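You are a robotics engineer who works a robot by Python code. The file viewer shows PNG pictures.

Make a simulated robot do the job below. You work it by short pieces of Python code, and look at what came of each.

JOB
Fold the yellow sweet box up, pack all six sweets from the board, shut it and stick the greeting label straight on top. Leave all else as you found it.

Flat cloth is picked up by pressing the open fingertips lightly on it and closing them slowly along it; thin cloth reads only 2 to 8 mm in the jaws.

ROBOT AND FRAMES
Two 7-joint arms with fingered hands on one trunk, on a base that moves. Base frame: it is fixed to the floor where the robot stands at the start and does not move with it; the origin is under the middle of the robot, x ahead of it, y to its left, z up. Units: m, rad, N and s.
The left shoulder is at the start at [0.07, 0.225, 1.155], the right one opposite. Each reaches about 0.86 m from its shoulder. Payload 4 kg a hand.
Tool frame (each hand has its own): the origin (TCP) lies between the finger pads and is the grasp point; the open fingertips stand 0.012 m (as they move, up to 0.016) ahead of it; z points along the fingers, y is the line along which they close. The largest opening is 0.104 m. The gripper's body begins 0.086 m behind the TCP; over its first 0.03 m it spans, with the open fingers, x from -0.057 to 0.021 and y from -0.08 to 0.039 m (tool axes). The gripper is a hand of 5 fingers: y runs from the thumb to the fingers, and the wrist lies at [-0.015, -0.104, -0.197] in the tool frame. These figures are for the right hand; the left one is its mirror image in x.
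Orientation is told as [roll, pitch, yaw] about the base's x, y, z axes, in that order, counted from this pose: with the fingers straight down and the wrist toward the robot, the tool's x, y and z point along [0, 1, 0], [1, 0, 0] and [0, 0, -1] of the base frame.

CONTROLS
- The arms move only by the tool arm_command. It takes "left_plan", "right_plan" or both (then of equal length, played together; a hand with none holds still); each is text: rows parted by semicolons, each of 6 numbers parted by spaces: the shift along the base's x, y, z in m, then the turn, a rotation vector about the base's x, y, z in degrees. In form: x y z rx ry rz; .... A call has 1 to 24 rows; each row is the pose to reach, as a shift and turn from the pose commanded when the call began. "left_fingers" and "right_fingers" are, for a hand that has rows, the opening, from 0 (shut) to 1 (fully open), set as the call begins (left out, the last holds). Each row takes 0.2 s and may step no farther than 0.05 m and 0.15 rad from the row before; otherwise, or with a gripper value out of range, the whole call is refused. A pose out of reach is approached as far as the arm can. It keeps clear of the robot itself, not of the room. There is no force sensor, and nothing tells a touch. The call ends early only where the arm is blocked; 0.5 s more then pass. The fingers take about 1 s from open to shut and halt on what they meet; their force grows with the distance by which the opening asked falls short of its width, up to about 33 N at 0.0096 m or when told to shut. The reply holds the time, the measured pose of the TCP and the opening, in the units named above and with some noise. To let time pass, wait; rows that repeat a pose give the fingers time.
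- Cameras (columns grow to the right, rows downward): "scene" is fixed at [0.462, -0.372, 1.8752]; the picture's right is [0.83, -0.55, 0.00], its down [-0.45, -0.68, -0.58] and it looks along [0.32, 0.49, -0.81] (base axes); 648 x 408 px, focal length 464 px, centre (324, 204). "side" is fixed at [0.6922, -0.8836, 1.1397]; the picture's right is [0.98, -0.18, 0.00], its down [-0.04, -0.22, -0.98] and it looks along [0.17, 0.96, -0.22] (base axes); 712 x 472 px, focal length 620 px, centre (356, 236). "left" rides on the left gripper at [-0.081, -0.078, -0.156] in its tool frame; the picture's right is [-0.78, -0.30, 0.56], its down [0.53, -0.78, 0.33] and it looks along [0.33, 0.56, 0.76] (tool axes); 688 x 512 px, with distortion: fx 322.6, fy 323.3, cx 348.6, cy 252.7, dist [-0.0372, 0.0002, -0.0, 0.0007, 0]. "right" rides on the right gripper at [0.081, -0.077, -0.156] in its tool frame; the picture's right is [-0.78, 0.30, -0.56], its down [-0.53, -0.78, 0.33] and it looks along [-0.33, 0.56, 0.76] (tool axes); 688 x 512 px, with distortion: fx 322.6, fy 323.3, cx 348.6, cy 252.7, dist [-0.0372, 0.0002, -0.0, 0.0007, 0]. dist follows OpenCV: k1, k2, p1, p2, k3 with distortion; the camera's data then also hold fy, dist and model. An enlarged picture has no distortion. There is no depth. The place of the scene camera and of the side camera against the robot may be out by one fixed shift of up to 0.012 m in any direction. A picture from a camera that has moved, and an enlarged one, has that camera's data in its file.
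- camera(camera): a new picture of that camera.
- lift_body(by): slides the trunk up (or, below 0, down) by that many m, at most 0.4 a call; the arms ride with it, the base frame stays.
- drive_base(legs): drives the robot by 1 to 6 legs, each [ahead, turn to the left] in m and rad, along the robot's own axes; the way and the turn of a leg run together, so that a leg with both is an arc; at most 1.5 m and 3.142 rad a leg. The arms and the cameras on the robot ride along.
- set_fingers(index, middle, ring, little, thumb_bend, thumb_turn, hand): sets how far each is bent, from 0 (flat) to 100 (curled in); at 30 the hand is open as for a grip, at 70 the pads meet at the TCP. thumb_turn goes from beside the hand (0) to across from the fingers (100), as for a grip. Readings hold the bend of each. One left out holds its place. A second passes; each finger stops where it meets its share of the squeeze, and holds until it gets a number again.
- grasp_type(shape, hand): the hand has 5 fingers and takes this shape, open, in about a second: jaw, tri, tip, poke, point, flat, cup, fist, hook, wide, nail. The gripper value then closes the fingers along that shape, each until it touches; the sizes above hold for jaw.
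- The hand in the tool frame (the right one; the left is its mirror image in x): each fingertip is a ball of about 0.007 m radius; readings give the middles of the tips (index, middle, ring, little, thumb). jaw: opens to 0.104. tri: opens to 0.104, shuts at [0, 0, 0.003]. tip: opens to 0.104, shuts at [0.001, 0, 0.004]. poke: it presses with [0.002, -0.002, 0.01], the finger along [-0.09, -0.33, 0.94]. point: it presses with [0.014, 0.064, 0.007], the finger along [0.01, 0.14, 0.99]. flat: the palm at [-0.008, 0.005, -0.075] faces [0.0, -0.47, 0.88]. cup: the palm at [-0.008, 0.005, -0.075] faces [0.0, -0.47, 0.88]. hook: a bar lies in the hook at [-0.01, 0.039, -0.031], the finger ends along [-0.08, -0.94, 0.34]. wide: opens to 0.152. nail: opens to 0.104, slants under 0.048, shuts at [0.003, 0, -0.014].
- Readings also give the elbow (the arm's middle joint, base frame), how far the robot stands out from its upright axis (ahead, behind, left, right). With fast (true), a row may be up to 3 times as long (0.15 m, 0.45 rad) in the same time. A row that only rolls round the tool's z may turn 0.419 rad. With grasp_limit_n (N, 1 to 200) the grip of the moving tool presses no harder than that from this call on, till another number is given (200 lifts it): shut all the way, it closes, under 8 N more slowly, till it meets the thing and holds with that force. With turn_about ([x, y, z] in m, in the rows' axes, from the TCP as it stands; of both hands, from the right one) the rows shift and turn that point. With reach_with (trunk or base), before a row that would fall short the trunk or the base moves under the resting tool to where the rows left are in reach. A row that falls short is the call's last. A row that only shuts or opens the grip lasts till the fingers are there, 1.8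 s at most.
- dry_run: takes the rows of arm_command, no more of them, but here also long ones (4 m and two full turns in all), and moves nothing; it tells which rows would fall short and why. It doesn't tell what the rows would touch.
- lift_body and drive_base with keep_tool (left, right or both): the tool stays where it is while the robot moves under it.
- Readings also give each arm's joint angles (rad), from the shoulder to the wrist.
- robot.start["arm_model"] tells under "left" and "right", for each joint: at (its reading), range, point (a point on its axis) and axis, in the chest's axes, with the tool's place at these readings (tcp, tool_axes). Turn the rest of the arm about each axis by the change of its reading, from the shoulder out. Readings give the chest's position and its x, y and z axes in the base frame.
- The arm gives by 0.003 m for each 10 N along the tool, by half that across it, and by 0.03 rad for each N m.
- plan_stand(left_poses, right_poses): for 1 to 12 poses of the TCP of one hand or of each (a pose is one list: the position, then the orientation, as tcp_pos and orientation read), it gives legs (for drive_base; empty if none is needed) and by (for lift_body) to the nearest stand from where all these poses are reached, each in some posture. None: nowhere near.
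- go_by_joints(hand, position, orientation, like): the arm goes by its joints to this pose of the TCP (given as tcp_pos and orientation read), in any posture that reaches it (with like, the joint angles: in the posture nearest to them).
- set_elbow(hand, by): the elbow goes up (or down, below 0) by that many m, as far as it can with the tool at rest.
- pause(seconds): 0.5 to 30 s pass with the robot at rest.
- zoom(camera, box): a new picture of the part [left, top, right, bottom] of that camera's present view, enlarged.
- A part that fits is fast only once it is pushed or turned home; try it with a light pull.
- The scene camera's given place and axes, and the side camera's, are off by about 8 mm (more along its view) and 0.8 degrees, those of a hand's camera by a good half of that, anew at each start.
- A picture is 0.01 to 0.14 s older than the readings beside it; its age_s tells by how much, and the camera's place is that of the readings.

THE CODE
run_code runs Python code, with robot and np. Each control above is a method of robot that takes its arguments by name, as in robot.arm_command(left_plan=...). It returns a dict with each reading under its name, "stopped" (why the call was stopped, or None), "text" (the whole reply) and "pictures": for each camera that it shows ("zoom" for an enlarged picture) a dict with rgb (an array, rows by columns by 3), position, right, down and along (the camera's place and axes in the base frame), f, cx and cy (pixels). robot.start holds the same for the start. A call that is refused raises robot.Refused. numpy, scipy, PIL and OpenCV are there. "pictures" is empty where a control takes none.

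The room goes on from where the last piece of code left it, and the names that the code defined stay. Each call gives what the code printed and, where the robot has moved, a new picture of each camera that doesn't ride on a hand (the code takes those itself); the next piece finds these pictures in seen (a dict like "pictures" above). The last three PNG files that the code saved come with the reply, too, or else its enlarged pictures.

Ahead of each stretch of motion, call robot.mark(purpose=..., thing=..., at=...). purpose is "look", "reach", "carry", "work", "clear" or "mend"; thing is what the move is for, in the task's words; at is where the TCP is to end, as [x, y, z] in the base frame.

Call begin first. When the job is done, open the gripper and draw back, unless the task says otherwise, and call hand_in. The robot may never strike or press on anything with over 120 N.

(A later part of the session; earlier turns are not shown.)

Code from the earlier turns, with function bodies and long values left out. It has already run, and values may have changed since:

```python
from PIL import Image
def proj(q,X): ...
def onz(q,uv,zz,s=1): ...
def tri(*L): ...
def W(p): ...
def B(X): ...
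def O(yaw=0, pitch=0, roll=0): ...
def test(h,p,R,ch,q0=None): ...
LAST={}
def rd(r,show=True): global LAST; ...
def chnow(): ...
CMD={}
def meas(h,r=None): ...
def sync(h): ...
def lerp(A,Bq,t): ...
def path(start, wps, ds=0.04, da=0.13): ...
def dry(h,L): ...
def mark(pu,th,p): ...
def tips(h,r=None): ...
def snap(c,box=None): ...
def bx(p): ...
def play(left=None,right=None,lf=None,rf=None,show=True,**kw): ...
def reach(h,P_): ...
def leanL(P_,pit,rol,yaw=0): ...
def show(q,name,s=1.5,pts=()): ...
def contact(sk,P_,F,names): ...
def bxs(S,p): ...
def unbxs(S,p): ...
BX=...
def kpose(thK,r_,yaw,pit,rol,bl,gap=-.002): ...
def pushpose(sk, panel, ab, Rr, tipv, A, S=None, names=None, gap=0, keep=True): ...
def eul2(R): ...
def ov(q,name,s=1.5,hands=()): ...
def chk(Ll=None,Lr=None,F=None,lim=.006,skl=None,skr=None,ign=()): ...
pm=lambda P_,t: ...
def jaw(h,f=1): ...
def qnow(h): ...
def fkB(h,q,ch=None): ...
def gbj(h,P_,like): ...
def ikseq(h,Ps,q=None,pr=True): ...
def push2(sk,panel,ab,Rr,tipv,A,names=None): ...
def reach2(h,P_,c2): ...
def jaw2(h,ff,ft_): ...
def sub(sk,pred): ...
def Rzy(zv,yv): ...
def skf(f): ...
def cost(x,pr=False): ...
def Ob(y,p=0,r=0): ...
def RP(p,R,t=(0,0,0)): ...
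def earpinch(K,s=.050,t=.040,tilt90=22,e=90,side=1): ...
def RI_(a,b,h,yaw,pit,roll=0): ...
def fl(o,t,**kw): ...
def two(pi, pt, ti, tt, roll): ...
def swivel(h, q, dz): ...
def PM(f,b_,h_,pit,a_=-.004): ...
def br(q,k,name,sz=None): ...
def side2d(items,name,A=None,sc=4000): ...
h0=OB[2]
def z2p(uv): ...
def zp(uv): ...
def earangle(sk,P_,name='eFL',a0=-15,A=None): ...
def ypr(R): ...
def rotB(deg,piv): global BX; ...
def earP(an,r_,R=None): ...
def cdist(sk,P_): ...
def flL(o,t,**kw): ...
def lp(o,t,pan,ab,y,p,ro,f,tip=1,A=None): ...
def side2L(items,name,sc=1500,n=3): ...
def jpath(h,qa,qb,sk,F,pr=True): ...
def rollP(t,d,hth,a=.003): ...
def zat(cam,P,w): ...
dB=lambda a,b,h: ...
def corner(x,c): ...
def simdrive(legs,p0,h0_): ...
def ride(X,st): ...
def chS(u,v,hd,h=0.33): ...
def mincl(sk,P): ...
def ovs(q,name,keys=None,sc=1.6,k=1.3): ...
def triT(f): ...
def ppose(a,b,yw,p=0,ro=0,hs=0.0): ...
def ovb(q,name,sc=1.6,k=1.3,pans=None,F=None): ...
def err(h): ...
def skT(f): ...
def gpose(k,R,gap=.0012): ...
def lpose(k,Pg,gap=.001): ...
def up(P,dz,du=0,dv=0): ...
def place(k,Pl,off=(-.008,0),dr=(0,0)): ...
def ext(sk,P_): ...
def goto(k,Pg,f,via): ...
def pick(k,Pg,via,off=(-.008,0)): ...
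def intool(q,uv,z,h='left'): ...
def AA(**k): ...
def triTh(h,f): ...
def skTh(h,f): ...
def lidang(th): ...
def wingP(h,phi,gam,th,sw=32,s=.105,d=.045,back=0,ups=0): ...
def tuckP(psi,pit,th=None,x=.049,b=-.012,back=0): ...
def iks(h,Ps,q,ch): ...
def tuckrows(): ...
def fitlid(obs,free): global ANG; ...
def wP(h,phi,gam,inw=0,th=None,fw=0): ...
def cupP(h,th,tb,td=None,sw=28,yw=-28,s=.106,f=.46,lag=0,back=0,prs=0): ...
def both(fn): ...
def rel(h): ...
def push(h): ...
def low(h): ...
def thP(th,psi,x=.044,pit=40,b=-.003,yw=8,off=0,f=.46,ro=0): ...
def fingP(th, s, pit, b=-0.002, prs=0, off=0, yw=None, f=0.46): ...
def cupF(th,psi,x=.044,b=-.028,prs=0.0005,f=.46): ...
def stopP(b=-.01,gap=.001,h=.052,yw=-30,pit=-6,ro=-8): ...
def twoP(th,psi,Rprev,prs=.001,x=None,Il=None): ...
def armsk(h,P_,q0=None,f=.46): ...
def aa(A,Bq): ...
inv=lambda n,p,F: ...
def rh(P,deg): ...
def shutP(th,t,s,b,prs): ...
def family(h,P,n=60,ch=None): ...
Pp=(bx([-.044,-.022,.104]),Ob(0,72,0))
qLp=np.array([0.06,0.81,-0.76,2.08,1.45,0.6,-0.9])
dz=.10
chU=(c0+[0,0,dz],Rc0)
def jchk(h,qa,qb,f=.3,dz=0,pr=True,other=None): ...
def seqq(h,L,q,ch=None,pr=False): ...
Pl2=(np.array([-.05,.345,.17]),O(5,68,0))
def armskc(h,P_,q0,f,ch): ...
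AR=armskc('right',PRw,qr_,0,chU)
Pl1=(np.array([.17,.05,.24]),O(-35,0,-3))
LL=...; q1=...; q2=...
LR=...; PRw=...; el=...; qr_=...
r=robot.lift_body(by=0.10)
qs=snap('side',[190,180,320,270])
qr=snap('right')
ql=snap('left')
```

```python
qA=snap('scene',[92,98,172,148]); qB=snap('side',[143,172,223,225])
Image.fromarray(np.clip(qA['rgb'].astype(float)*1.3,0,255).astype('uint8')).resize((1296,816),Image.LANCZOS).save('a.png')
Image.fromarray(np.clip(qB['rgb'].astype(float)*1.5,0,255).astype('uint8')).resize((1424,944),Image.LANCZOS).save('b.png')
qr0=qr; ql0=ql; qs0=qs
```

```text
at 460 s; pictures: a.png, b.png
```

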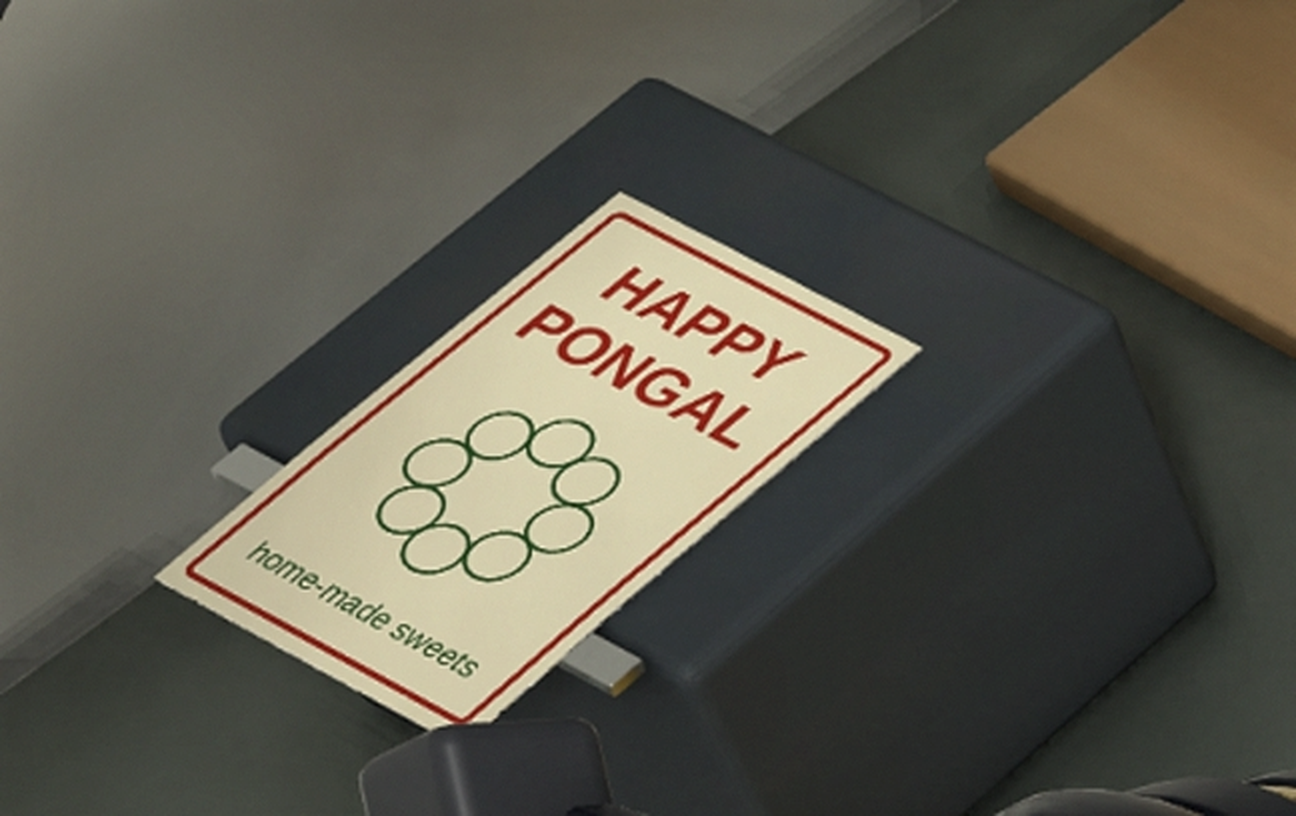

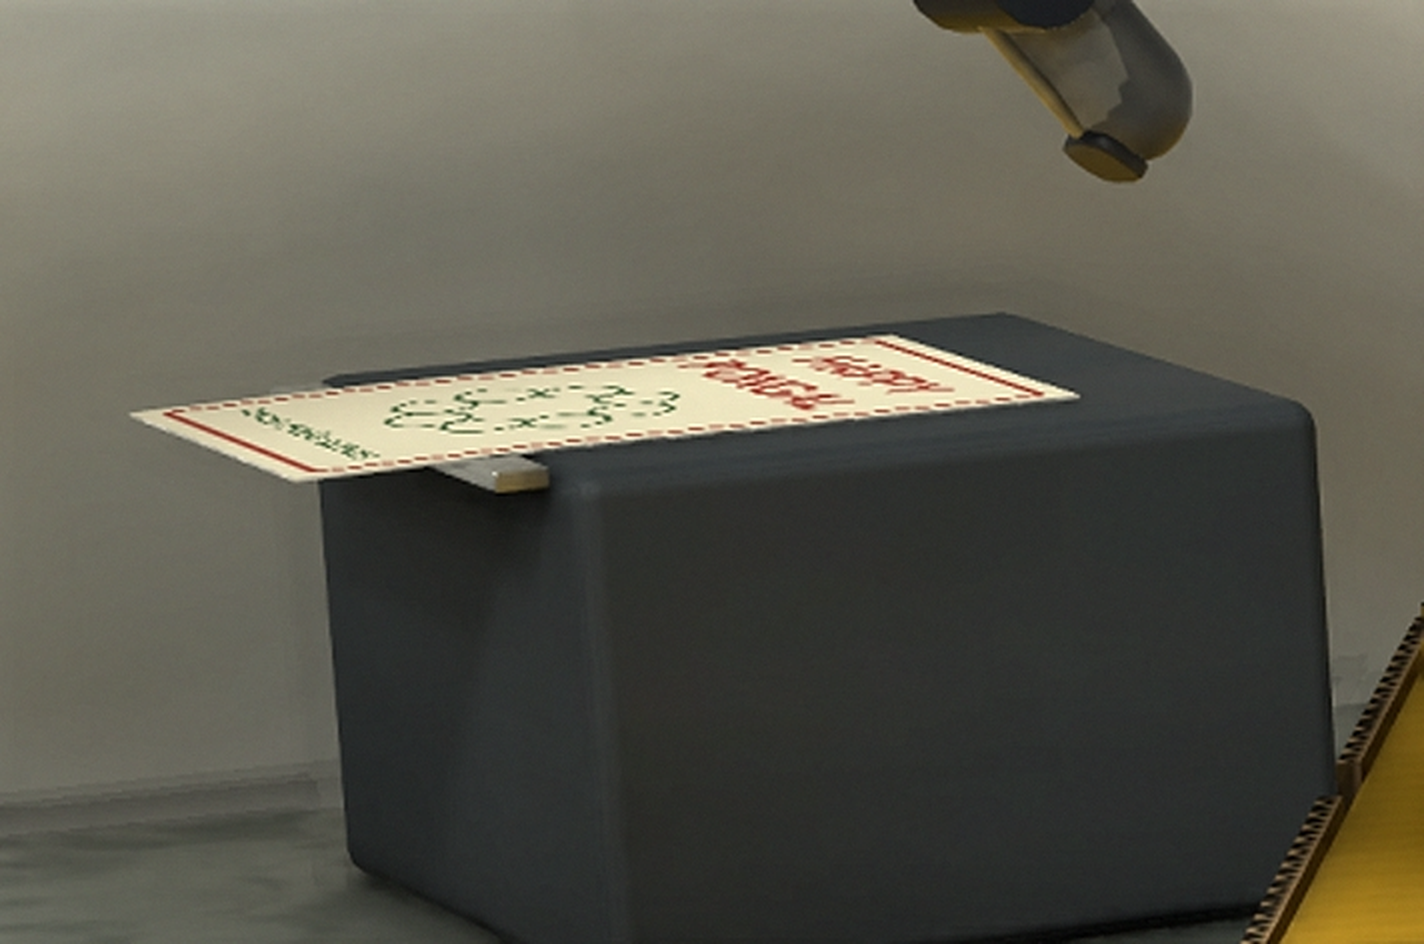

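```python
LC={}
for n,a,b in [('FL',(620,192),(893,335)),('FR',(923,348),(1080,397)),('NL',(155,580),(129,414)),('NR',(465,747),(293,481)),('bar',(612,688),(495,474))]:
    X,e=tri((qA,a,2),(qB,b,2)); LC[n]=B(X); print(n,B(X).round(4),e)
ex=(LC['FL']+LC['FR']-LC['NL']-LC['NR'])/2; ey=(LC['FL']+LC['NL']-LC['FR']-LC['NR'])/2
print(np.linalg.norm(ex),np.linalg.norm(ey),np.degrees(np.arctan2(ex[1],ex[0])),np.degrees(np.arctan2(-ey[0],ey[1])),'overhang',(LC['bar']-LC['NR'])@ex/np.linalg.norm(ex))
P1=(np.array([.14,.10,.27]),O(-32,5,0)); PRw=(bx([.04,-.15,.17]),O(52,-2,0))
LL=path(CMD['left'],[P1],ds=.032); LR=path(CMD['right'],[PRw],ds=.032); print(len(LL),len(LR))
n=max(len(LL),len(LR)); LL=[lerp(CMD['left'],P1,(i+1)/n) for i in range(n)]; LR=[lerp(CMD['right'],PRw,(i+1)/n) for i in range(n)]
ql_,qr_=qnow('left'),qnow('right')
for a,b in zip(LL,LR):
    A=armsk('left',a,ql_,.3); Bq=armsk('right',b,qr_,.2); ql_,qr_=A[3],Bq[3]; print(aa(A,Bq),A[4].round(2),Bq[4].round(2),qr_.round(2))
dry('left',LL); dry('right',LR)
```

```text
FL [0.0827 0.4035 0.0723] [0.0001 0.0001]
FR [0.0897 0.3282 0.072 ] [0.0003 0.0003]
NL [-0.0306  0.3924  0.0716] [0.0001 0.0001]
NR [-0.0233  0.317   0.0714] [0.0005 0.0005]
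bar [0.0017 0.3078 0.0713] [0.0001 0.0001]
0.11372350268074002 0.0756590473112005 5.627437787872792 5.432773734396445 overhang 0.02397639788667785
7 7
(0.076, 'cam', 'palm') [-0.06  0.22  0.43] [-0.04 -0.37  0.38] [ 1.42  0.11 -1.78  1.9   0.4  -1.46  1.68]
(0.065, 'thenar', 'mid1') [-0.08  0.25  0.44] [-0.04 -0.4   0.39] [ 1.46  0.22 -1.78  1.95  0.47 -1.32  1.56]
(0.077, 'thenar', 'mid1') [-0.09  0.28  0.45] [-0.05 -0.44  0.41] [ 1.5   0.32 -1.79  1.96  0.56 -1.17  1.43]
(0.093, 'idx3', 'mid1') [-0.12  0.31  0.45] [-0.05 -0.46  0.42] [ 1.54  0.41 -1.81  1.96  0.68 -1.02  1.26]
(0.12, 'idx3', 'mid1') [-0.14  0.34  0.46] [-0.06 -0.49  0.43] [ 1.59  0.48 -1.83  1.93  0.84 -0.89  1.06]
(0.153, 'idx2', 'palm') [-0.17  0.36  0.46] [-0.07 -0.5   0.45] [ 1.63  0.54 -1.86  1.89  1.05 -0.79  0.8 ]
(0.19, 'idx2', 'palm') [-0.19  0.38  0.46] [-0.08 -0.52  0.45] [ 1.64  0.58 -1.86  1.83  1.28 -0.75  0.48]
dry left 7 every row is in reach
dry right 7 every row is in reach
at 460 s; pictures: scene, side
```

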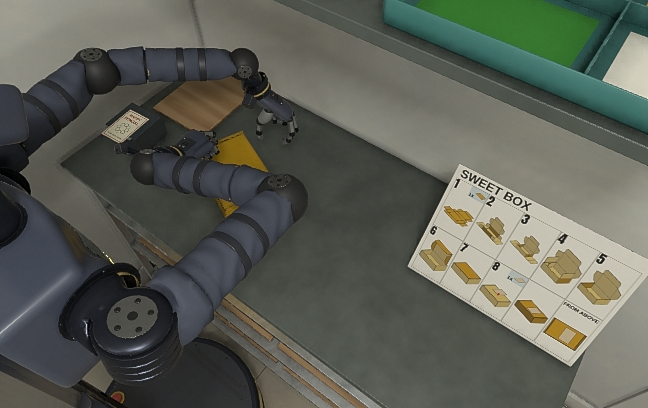

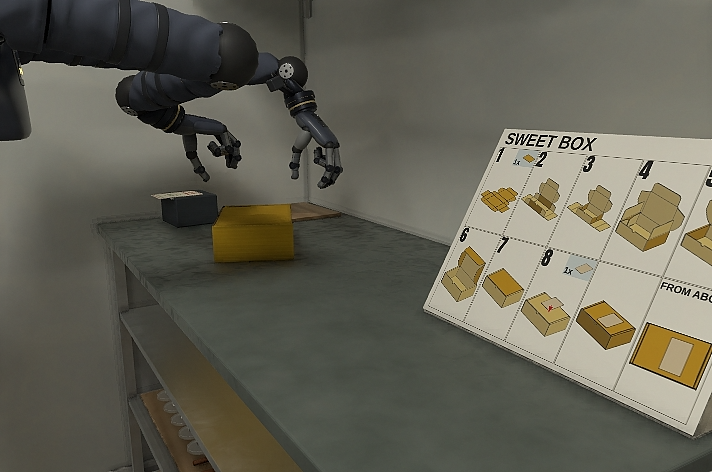

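```python
mark('reach','greeting label',np.array([-.016,.356,.072]))
r=play(left=LL,right=LR,lf=.3,rf=0.0)
P2=(np.array([-.03,.335,.20]),O(5.5,68,0)); q2,e2,el2,wr=test('left',P2[0],P2[1],chnow(),np.array([-0.8,0.85,0.2,1.99,1.1,0.75,-0.1])); print(q2.round(2),el2.round(2))
AR=armsk('right',meas('right'),qnow('right'),0)
print(jchk('left',qnow('left'),q2,other=AR))
```

```text
t 462.8 stopped: None chest [-0.436 -0.128  0.442]
  left [0.139  0.1006 0.2702] ypr [-32.1   5.1   0.1] w 0.0322 q [ 1.69  1.07 -1.67  1.84  1.44 -0.84  0.27] el [-0.19  0.38  0.46]
  right [ 0.0849 -0.1521  0.1708] ypr [51.8 -1.8 -0.3] w 0.0 q [ 1.66  0.57 -1.9   1.83  1.27 -0.72  0.51] el [-0.08 -0.51  0.46]
  err left [-0.001   0.0006  0.0002] [-0.  -0.1 -0. ]
  err right [-0.0002  0.0008  0.0008] [-0.  -0.3 -0.2]
[-0.94  0.79  0.4   2.04  1.12  0.62 -0.28] [-0.54  0.34  0.29]
0.0 [0.14  0.101 0.271] [-32.   5.   0.] el [-0.19  0.38  0.46] wr [0.05 0.18 0.46] low 0.258 vmax 0.227 (0.19, 'idx2', 'palm')
0.1 [0.14  0.048 0.25 ] [-37.  13.  -5.] el [-0.19  0.37  0.42] wr [0.04 0.16 0.42] low 0.234 vmax 0.211 (0.138, 'idx3', 'palm')
0.2 [0.136 0.009 0.239] [-39.  22. -10.] el [-0.19  0.37  0.37] wr [0.03 0.15 0.38] low 0.219 vmax 0.203 (0.1, 'idx3', 'palm')
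0.3 [ 0.133 -0.011  0.233] [-36.  32. -15.] el [-0.21  0.36  0.33] wr [0.02 0.15 0.34] low 0.211 vmax 0.202 (0.082, 'idx3', 'palm')
0.4 [ 0.131 -0.01   0.23 ] [-29.  40. -21.] el [-0.24  0.36  0.29] wr [0.   0.16 0.3 ] low 0.205 vmax 0.21 (0.085, 'idx3', 'palm')
0.5 [0.128 0.015 0.224] [-18.  47. -27.] el [-0.28  0.35  0.25] wr [-0.02  0.18  0.26] low 0.197 vmax 0.225 (0.11, 'idx3', 'palm')
0.6 [0.121 0.061 0.213] [ -6.  52. -32.] el [-0.33  0.35  0.23] wr [-0.06  0.2   0.23] low 0.179 vmax 0.248 (0.155, 'idx3', 'palm')
0.7 [0.103 0.123 0.2  ] [  6.  56. -34.] el [-0.38  0.35  0.23] wr [-0.1   0.23  0.2 ] low 0.15 vmax 0.276 (0.218, 'idx3', 'palm')
0.8 [0.071 0.195 0.189] [ 14.  60. -31.] el [-0.44  0.34  0.23] wr [-0.14  0.26  0.18] low 0.13 vmax 0.309 (0.291, 'idx3', 'palm')
0.9 [0.025 0.268 0.186] [ 16.  64. -21.] el [-0.49  0.34  0.26] wr [-0.2   0.29  0.17] low 0.139 vmax 0.344 (0.356, 'cam', 'cam')
1.0 [-0.03   0.335  0.2  ] [ 5. 68. -0.] el [-0.54  0.34  0.29] wr [-0.25  0.33  0.18] low 0.164 vmax 0.387 (0.406, 'cam', 'cam')
(np.float64(0.13008957699530105), np.float64(0.376784426606794))
at 463 s; pictures: scene, side
```

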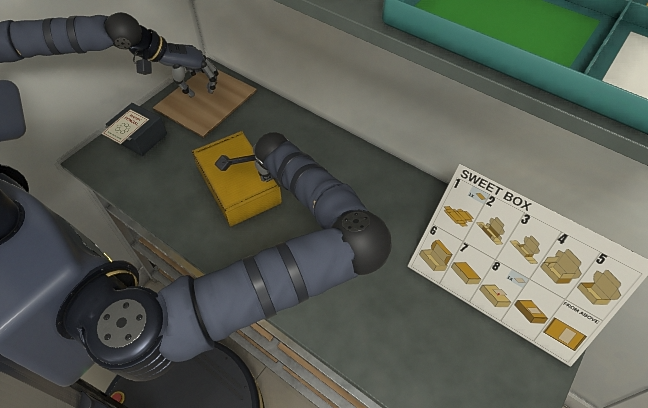

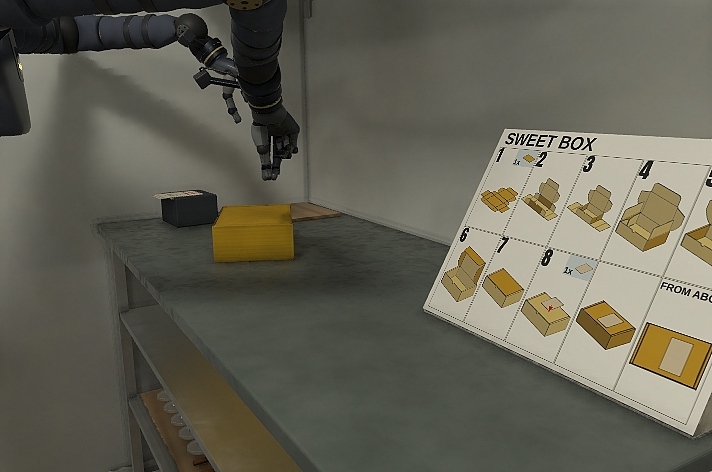

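```python
qX=snap('scene',[152,122,322,229]); qR1=snap('right')
Image.fromarray(np.clip(qX['rgb'].astype(float)*1.3,0,255).astype('uint8')).resize((1296,816),Image.LANCZOS).save('a.png')
ovb(qR1,'b.png',sc=1.5,pans=['F','lid'])
r=gbj('left',P2,q2)
ql=snap('left'); Image.fromarray(np.clip(ql['rgb'].astype(float)*1.3,0,255).astype('uint8')).resize((1032,768),Image.LANCZOS).save('c.png')
```

```text
t 468.3 stopped: None chest [-0.436 -0.127  0.44 ]
  left [-0.0288  0.3354  0.2001] ypr [ 5.4 68.  -0. ] w 0.0322 q [-0.94  0.79  0.4   2.04  1.13  0.62 -0.29] el [-0.54  0.34  0.29]
  right [ 0.0852 -0.1532  0.1713] ypr [51.8 -1.8 -0.3] w 0.0 q [ 1.67  0.57 -1.91  1.83  1.27 -0.71  0.52] el [-0.08 -0.51  0.46]
at 468 s; pictures: scene, side, a.png, b.png, c.png
```

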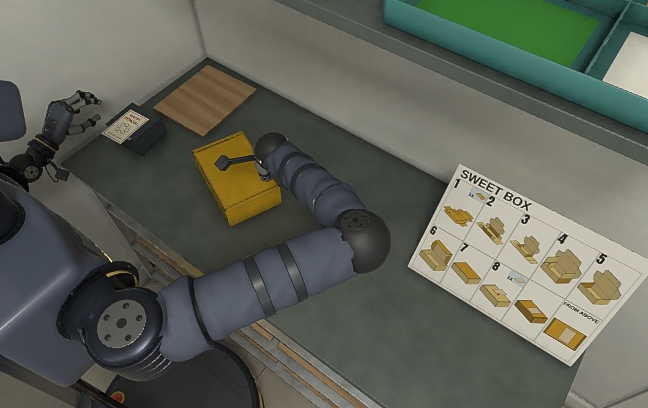

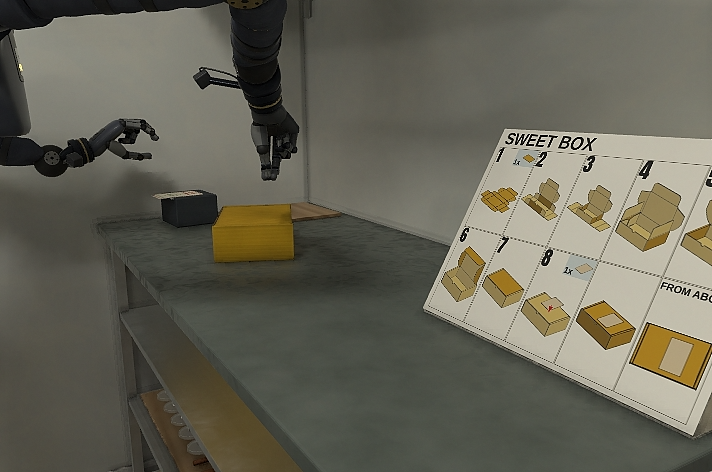

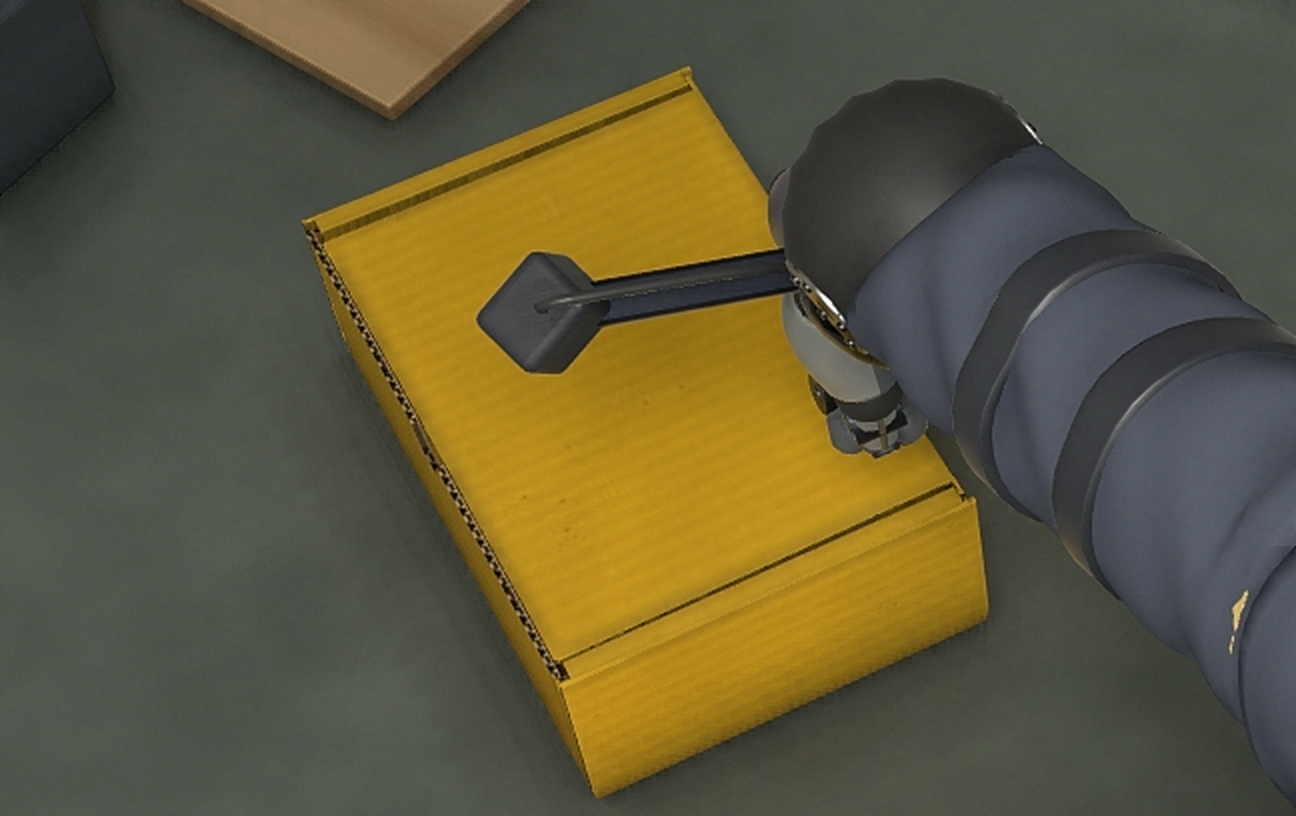

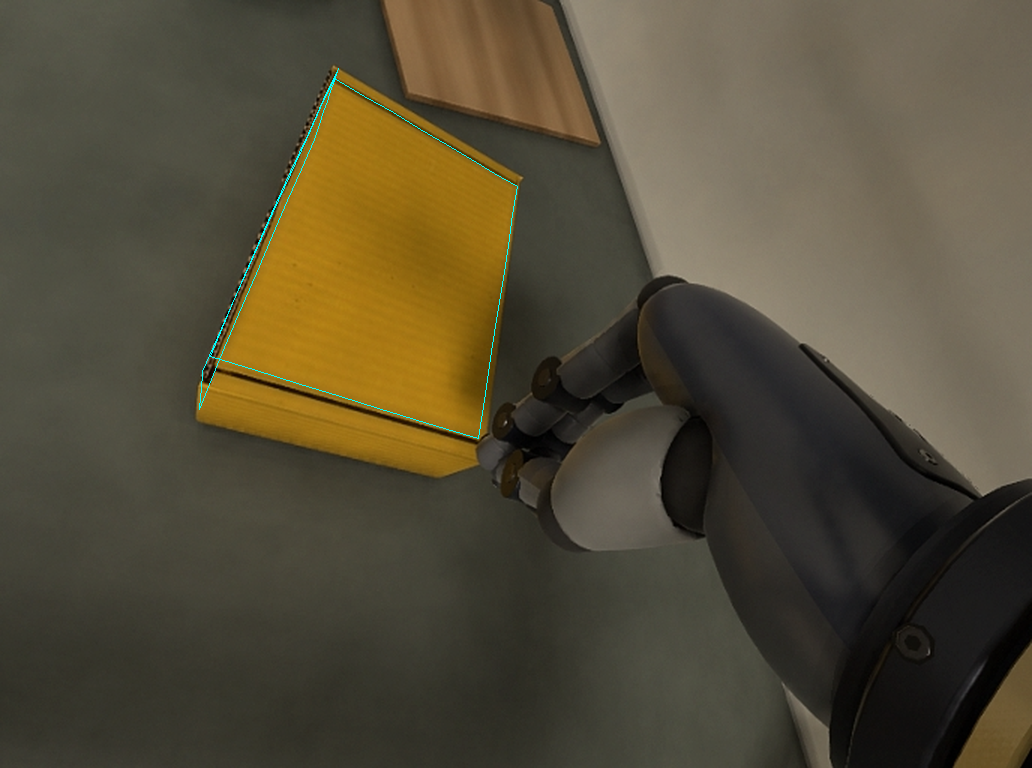

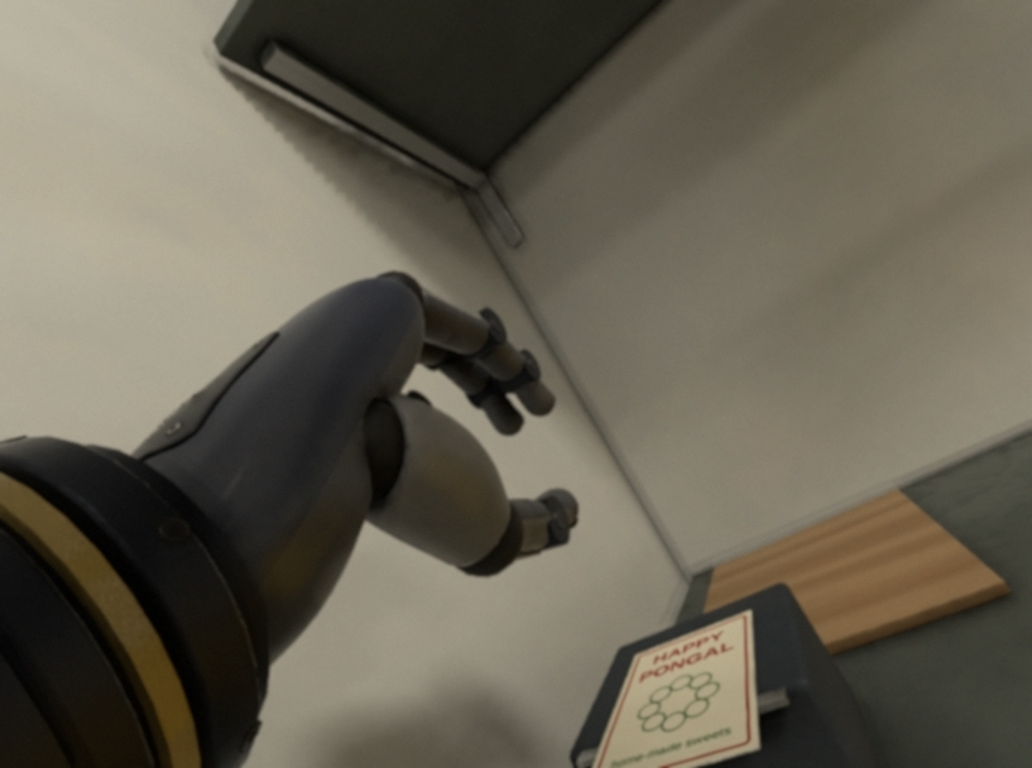

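```python
for n,uv in [('FL',(634,655)),('FR',(752,610)),('NR',(760,749))]:
    print(n,(proj(ql,W(LC[n]))[0]*1.5).round(1),uv,B(onz(ql,uv,h0+.072,1.5)).round(4))
Cs=[B(onz(qX,uv,h0+.0715,2)) for uv in [(303,221),(690,66),(974,497),(562,684)]]; Cs=np.array(Cs); print(Cs.round(4),Cs.mean(0).round(4))
e1=(Cs[1]+Cs[2]-Cs[0]-Cs[3])/2; e2=(Cs[0]+Cs[1]-Cs[2]-Cs[3])/2; print(np.linalg.norm(e1),np.linalg.norm(e2),np.degrees(np.arctan2(e1[1],e1[0])),np.degrees(np.arctan2(-e2[0],e2[1])))
for a,b in [((303,221),(334,67)),((690,66),(522,177)),((562,684),(198,385))]:
    X,e=tri((qX,a,2),(qR1,b,1.5)); print(B(X).round(4),e)
lx=np.array([np.cos(np.radians(5.5)),np.sin(np.radians(5.5)),0]); Nc=(LC['NL']+LC['NR'])/2
def cclear(h,P,f):
    C,r_,t=skTh(h,f); X=P[0]+C@P[1].T; du=np.maximum(-.148-X[:,0],0); dh=np.maximum(X[:,2]+.0035,0); d=np.hypot(du,dh)-r_; i=d.argmin(); return round(d[i],4),t[i]
for p in (70,73,76,79,82):
    R=O(5.5,p,0); P=(Nc+lx*.012-R@np.array([0,0,.0035]),R); print(p,P[0].round(4),cclear('left',P,.2))
    for f in (.3,.15,0): print('    ',f,[( (x-Nc)@lx,x[2]) for x in np.round(triTh('left',f)[[0,1,4]]@R.T+P[0],4)].__repr__().replace('np.float64',''))
```

```text
FL [633.3 652.7] (634, 655) [0.079  0.4016 0.072 ]
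FR [748.1 607.9] (752, 610) [0.0845 0.3253 0.072 ]
NR [757.  743.5] (760, 749) [-0.0277  0.3151  0.072 ]
[[ 0.0804  0.1379  0.0715]
 [ 0.2236  0.0783  0.0715]
 [ 0.1328 -0.1396  0.0715]
 [-0.0101 -0.0807  0.0715]] [ 0.1067 -0.001   0.0715]
0.1548421711046402 0.2363110711113977 -22.51112874689569 -22.54809643750284
[0.0887 0.1513 0.056 ] [0.0009 0.0009]
[0.2219 0.0745 0.0745] [0.0013 0.0013]
[-0.0093 -0.0819  0.0715] [0.0014 0.0014]
70 [-0.0183  0.3555  0.0727] (np.float64(0.034), 'wrist')
     0.3 [((0.020290501831721788), (0.0929)), ((0.02031396726460959), (0.0929)), ((0.0033716631140203505), (0.0494))]
     0.15 [((0.017673717990211047), (0.0857)), ((0.017697183423098856), (0.0857)), ((0.006087986575367804), (0.0568))]
     0 [((0.015066518723952342), (0.0784)), ((0.014990444537003426), (0.0784)), ((0.008794725461463227), (0.0642))]
73 [-0.0183  0.3555  0.0725] (np.float64(0.0262), 'wrist')
     0.3 [((0.019185981438265866), (0.0933)), ((0.019209446871153668), (0.0933)), ((0.004575723127312992), (0.049))]
     0.15 [((0.016976940651354022), (0.0859)), ((0.016900866464405116), (0.0859)), ((0.006893888109313567), (0.0565))]
     0 [((0.014658775669353448), (0.0785)), ((0.014691825677493272), (0.0785)), ((0.009202468516062127), (0.064))]
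76 [-0.0184  0.3555  0.0724] (np.float64(0.0183), 'wrist')
     0.3 [((0.018081461044809944), (0.0937)), ((0.018005386857861034), (0.0937)), ((0.005779783140605627), (0.0486))]
     0.15 [((0.01617103911740826), (0.0862)), ((0.016194504550296068), (0.0862)), ((0.007690205068007309), (0.0562))]
     0 [((0.014260617190006576), (0.0787)), ((0.01428408262289438), (0.0787)), ((0.009600626995409), (0.0639))]
79 [-0.0184  0.3555  0.0722] (np.float64(0.0103), 'wrist')
     0.3 [((0.016877401031517306), (0.094)), ((0.016900866464405116), (0.094)), ((0.006993427729150284), (0.0483))]
     0.15 [((0.015365137583462493), (0.0864)), ((0.015388603016350297), (0.0864)), ((0.008496106601953076), (0.056))]
     0 [((0.013961998330496422), (0.0788)), ((0.013885924143547508), (0.0788)), ((0.01000837005000789), (0.0638))]
82 [-0.0185  0.3555  0.072 ] (np.float64(0.0024), 'wrist')
     0.3 [((0.015663756442972646), (0.0942)), ((0.015696806451112478), (0.0942)), ((0.00819748774244292), (0.0481))]
     0.15 [((0.014658775669353448), (0.0865)), ((0.014592286057656554), (0.0865)), ((0.009302008135898843), (0.0559))]
     0 [((0.013554255275897525), (0.0789)), ((0.013587305284037354), (0.0789)), ((0.010406528529354761), (0.0637))]
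at 468 s; pictures: none, as the robot has not moved
```

```python
BX['c']=np.array([.1067,-.001,0]); BX['th']=-22.5
Rg=O(5.5,74,0); Pg=(Nc+lx*.014-Rg@np.array([0,0,.0035]),Rg)
Ppre=(Pg[0]-lx*.033,Rg)
LL=path(CMD['left'],[(Ppre[0]+[0,0,.03]-lx*.004,O(5.5,73,0),.035),(Ppre[0],Rg,.016)])
seqq('left',LL,qnow('left'),None,True); dry('left',LL); print(cclear('left',Ppre,.3))
r=play(left=LL)
ql=snap('left'); Image.fromarray(np.clip(ql['rgb'].astype(float)*1.3,0,255).astype('uint8')).resize((1032,768),Image.LANCZOS).save('c.png')
qB2=snap('side',[100,165,220,245]); Image.fromarray(np.clip(qB2['rgb'].astype(float)*1.5,0,255).astype('uint8')).resize((1068,708),Image.LANCZOS).save('b.png')
qA2=snap('scene',[60,98,172,168]); Image.fromarray(np.clip(qA2['rgb'].astype(float)*1.5,0,255).astype('uint8')).resize((972,612),Image.LANCZOS).save('a.png')
```

```text
[-0.038  0.341  0.167] [ 5. 70.  0.] [-0.9   0.8   0.29  1.93  1.04  0.76 -0.22] 0.0 [-0.53  0.34  0.29]
    [-0.045  0.346  0.135] [ 5. 71.  0.] [-0.84  0.8   0.18  1.8   0.96  0.88 -0.15] 0.0 [-0.52  0.34  0.27]
    [-0.053  0.352  0.102] [ 5. 73.  0.] [-0.75  0.78  0.08  1.65  0.88  0.99 -0.09] 0.0 [-0.51  0.33  0.26]
    [-0.051  0.352  0.087] [ 6. 74. -0.] [-0.7   0.76  0.04  1.59  0.86  1.02 -0.07] 0.0 [-0.51  0.33  0.25]
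    [-0.049  0.353  0.072] [ 6. 74.  0.] [-0.64  0.75 -0.01  1.52  0.83  1.06 -0.04] 0.0 [-0.5   0.32  0.23]
dry left 5 every row is in reach
(np.float64(0.0367), 'wrist')
t 469.7 stopped: None chest [-0.436 -0.127  0.44 ]
  left [-0.0497  0.3531  0.0722] ypr [ 4.8 74.1  0.7] w 0.0322 q [-0.64  0.74  0.    1.51  0.82  1.05 -0.04] el [-0.5   0.32  0.23]
  right [ 0.0852 -0.1535  0.1711] ypr [51.8 -1.8 -0.3] w 0.0 q [ 1.67  0.57 -1.91  1.83  1.27 -0.71  0.52] el [-0.08 -0.51  0.46]
  err left [-0.0005  0.0005 -0.0003] [ 0.2 -0.1  0.1]
at 470 s; pictures: scene, side, c.png, b.png, a.png
```

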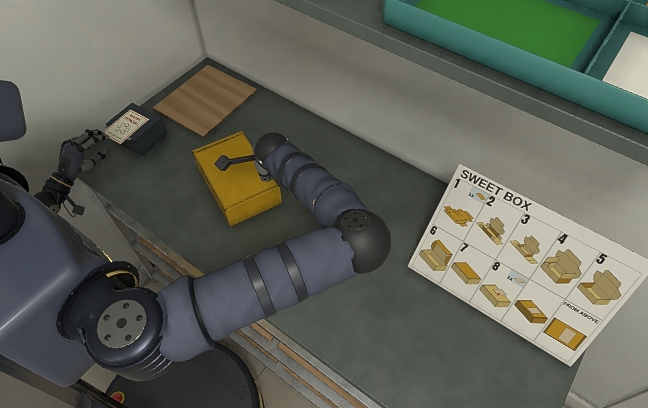

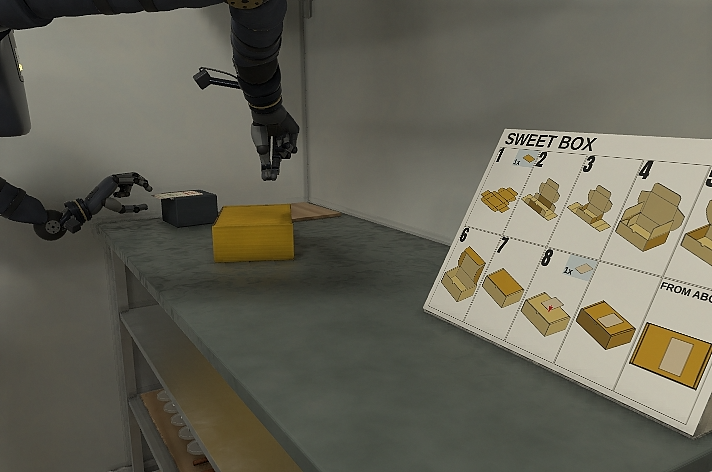

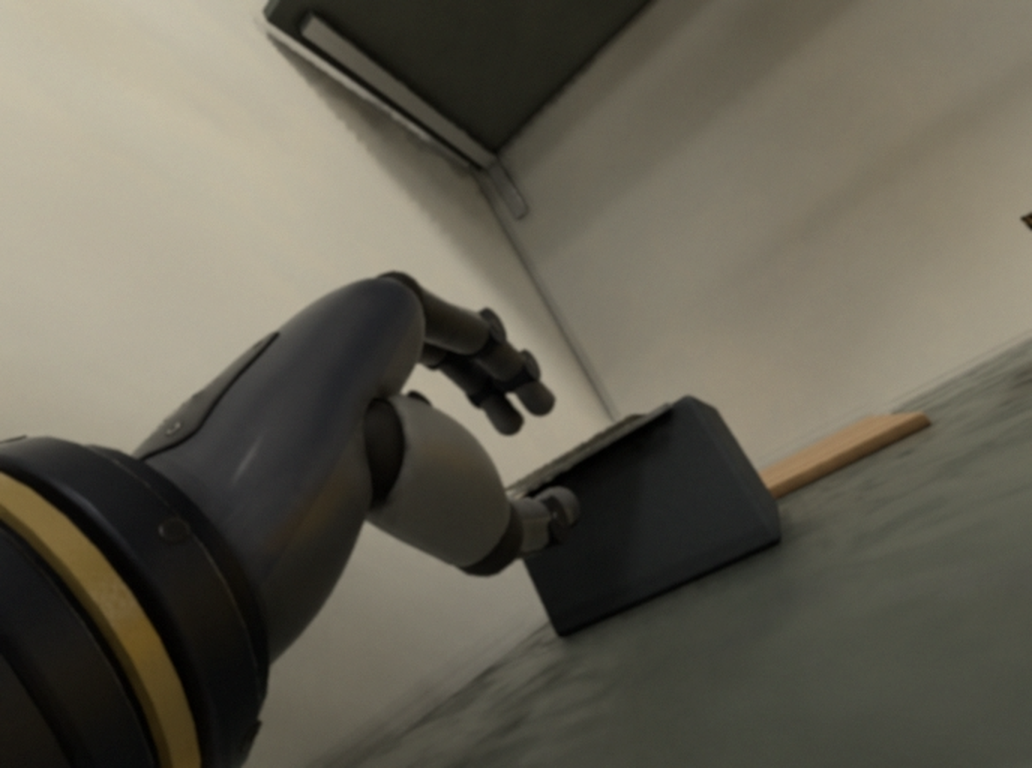

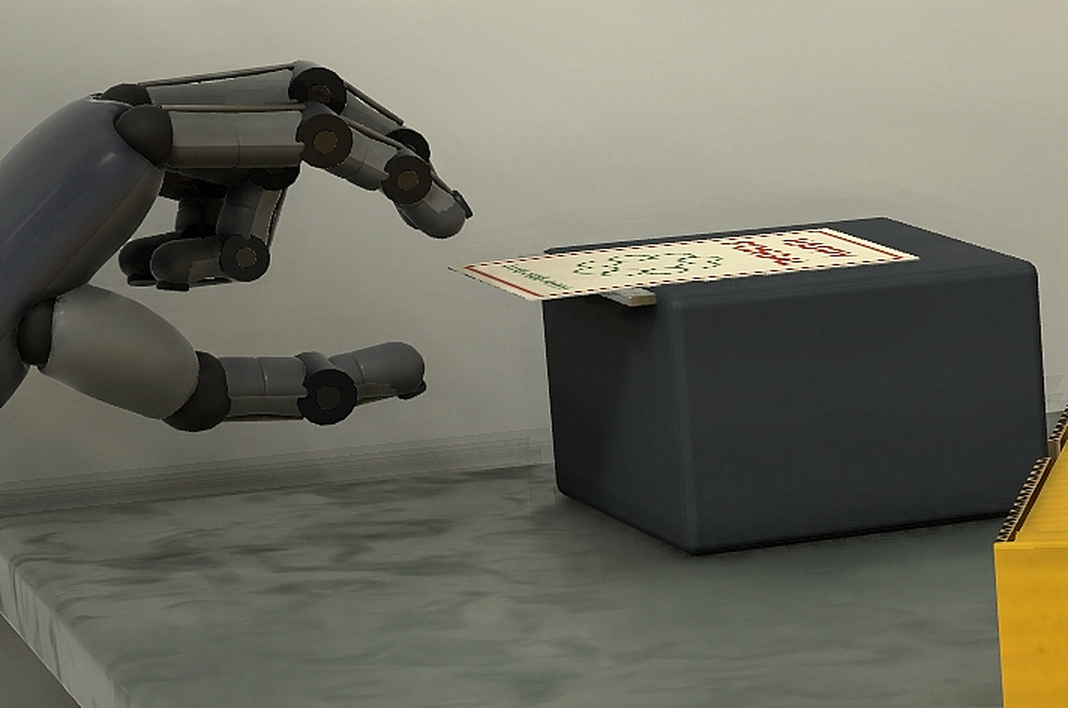

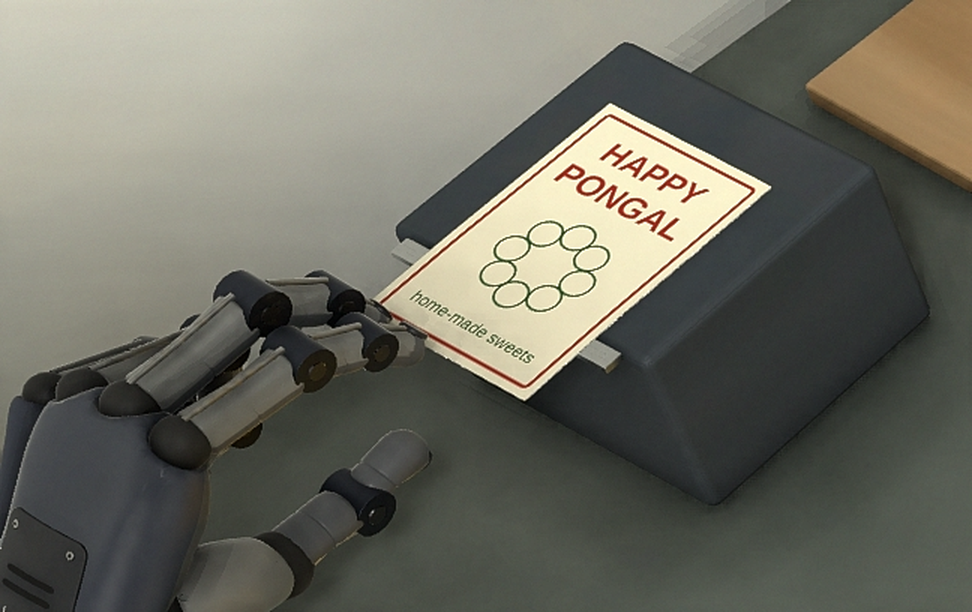

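```python
T=tips('left')
for i,a,b in [(4,(405,453),(401,366)),(0,(409,345),(441,214))]:
    X,e=tri((qA2,a,1.5),(qB2,b,1.5)); print(B(X).round(4),T[i].round(4),(B(X)-T[i]).round(4),e, proj(qA2,W(T[i]))[0]*1.5, proj(qB2,W(T[i]))[0]*1.5)
print(LAST['left_fingertips'])
```

```text
[-0.0538  0.3512  0.0507] [-0.053   0.3532  0.0489] [-0.0008 -0.002   0.0018] [0.0004 0.0004] [406.7406 452.1974] [401.9159 371.9839]
[-0.0395  0.3435  0.094 ] [-0.0388  0.3454  0.0922] [-0.0007 -0.002   0.0017] [0.001 0.001] [406.9417 347.0563] [446.7132 218.7315]
[[-0.0086, 0.0221, 0.0042], [0.0096, 0.0233, 0.0042], [0.0257, -0.0068, -0.0551], [0.037, -0.0077, -0.0606], [0.0004, -0.0233, 0.0032]]
at 470 s; pictures: none, as the robot has not moved
```

```python
cor=np.array([.0008,.002,-.0018]); Pg=(Pg[0]+cor,Rg)
mark('reach','greeting label',Pg[0])
r=play(left=path(CMD['left'],[(Pg[0],Rg,.018)]),lf=.16,show=False)
r=play(left=[Pg],lf=0.0,grasp_limit_n=15)
print(LAST['left_fingertips'])
qB2=snap('side',[120,165,230,238]); Image.fromarray(np.clip(qB2['rgb'].astype(float)*1.5,0,255).astype('uint8')).resize((1068,708),Image.LANCZOS).save('b.png')
qA2=snap('scene',[60,98,172,168]); Image.fromarray(np.clip(qA2['rgb'].astype(float)*1.5,0,255).astype('uint8')).resize((972,612),Image.LANCZOS).save('a.png')
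```

```text
t 471.9 stopped: None chest [-0.436 -0.128  0.442]
  left [-0.0155  0.3579  0.0729] ypr [ 4.8 74.1  0.9] w 0.0 q [-0.53  0.76 -0.04  1.45  0.83  1.01 -0.03] el [-0.47  0.32  0.22]
  right [ 0.0848 -0.1531  0.1704] ypr [51.8 -1.8 -0.3] w 0.0 q [ 1.66  0.57 -1.91  1.83  1.27 -0.71  0.52] el [-0.08 -0.51  0.47]
  err left [0.     0.0002 0.0022] [ 0.2 -0.1  0.1]
[[-0.0087, 0.0046, 0.0041], [0.0071, 0.0043, 0.0036], [0.0256, -0.0072, -0.0575], [0.0358, -0.0081, -0.0639], [-0.0001, -0.0055, 0.0033]]
at 472 s; pictures: scene, side, b.png, a.png
```

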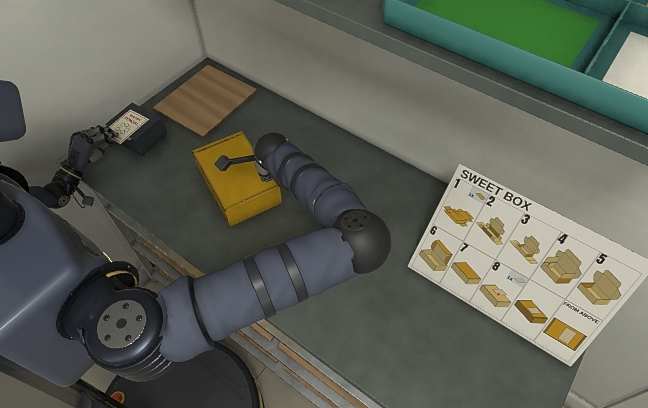

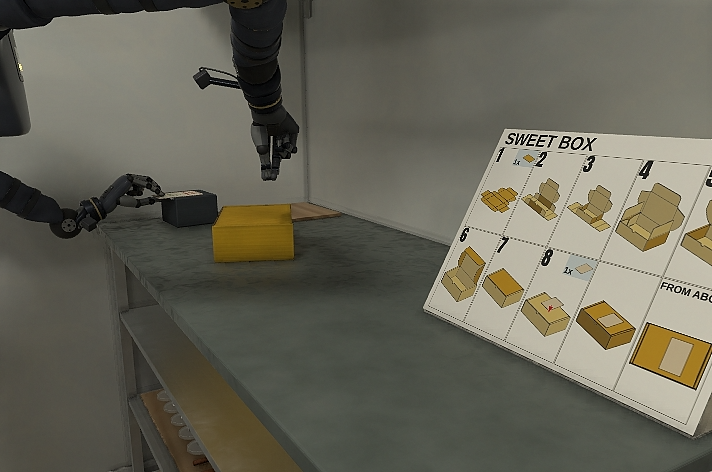

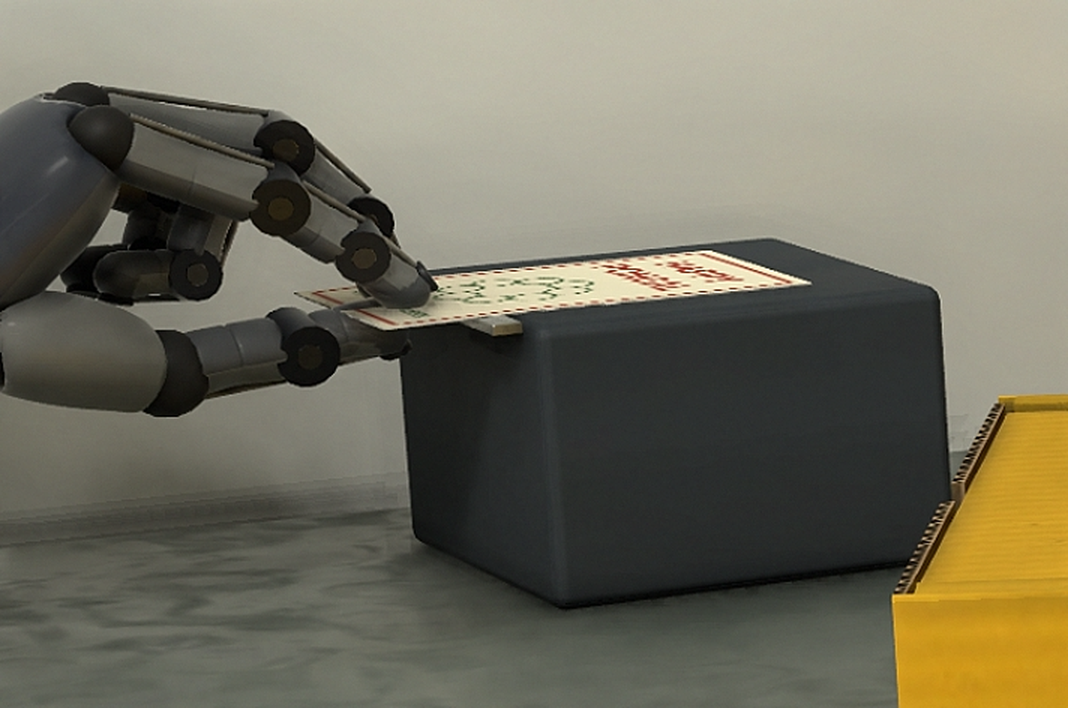

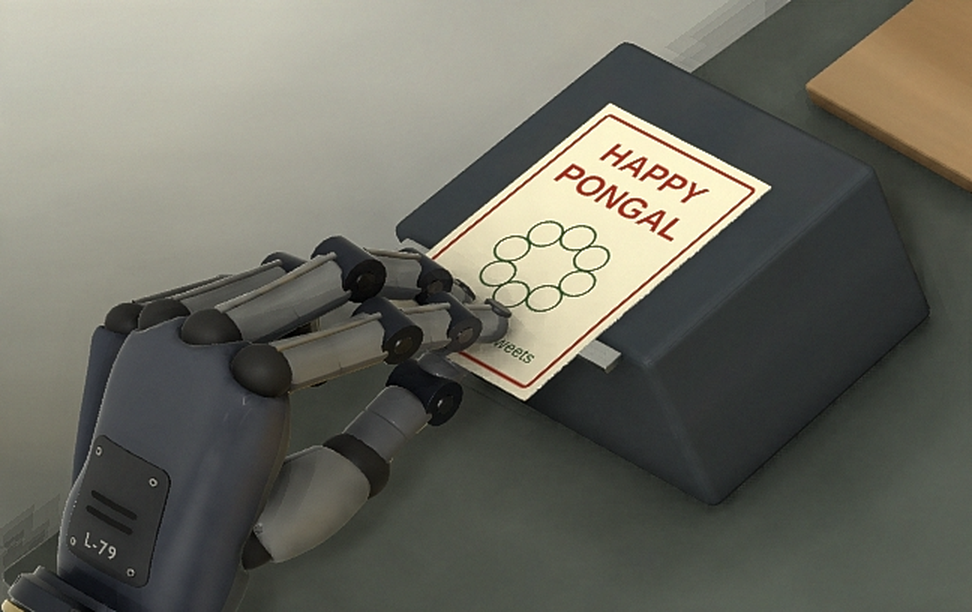

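```python
print(LAST['right_fingertips'],LAST['right_bend'],LAST['left_bend'])
q=snap('side',[140,182,185,212]); Image.fromarray(np.clip(q['rgb'].astype(float)*1.8,0,255).astype('uint8')).resize((1068,708),Image.LANCZOS).save('b.png')
q=snap('left',[270,240,410,345]); Image.fromarray(np.clip(q['rgb'].astype(float)*2.2,0,255).astype('uint8')).resize((1032,768),Image.LANCZOS).save('c.png')
```

```text
[[0.007, 0.0023, 0.0045], [-0.0088, 0.0007, 0.0016], [-0.0241, -0.0046, -0.066], [-0.0368, -0.005, -0.0711], [0.0004, -0.0014, 0.0013]] [71.0, 72.0, 100.0, 100.0, 75.0, 100.0] [70.0, 70.0, 97.0, 98.0, 71.0, 100.0]
at 472 s; pictures: b.png, c.png
```

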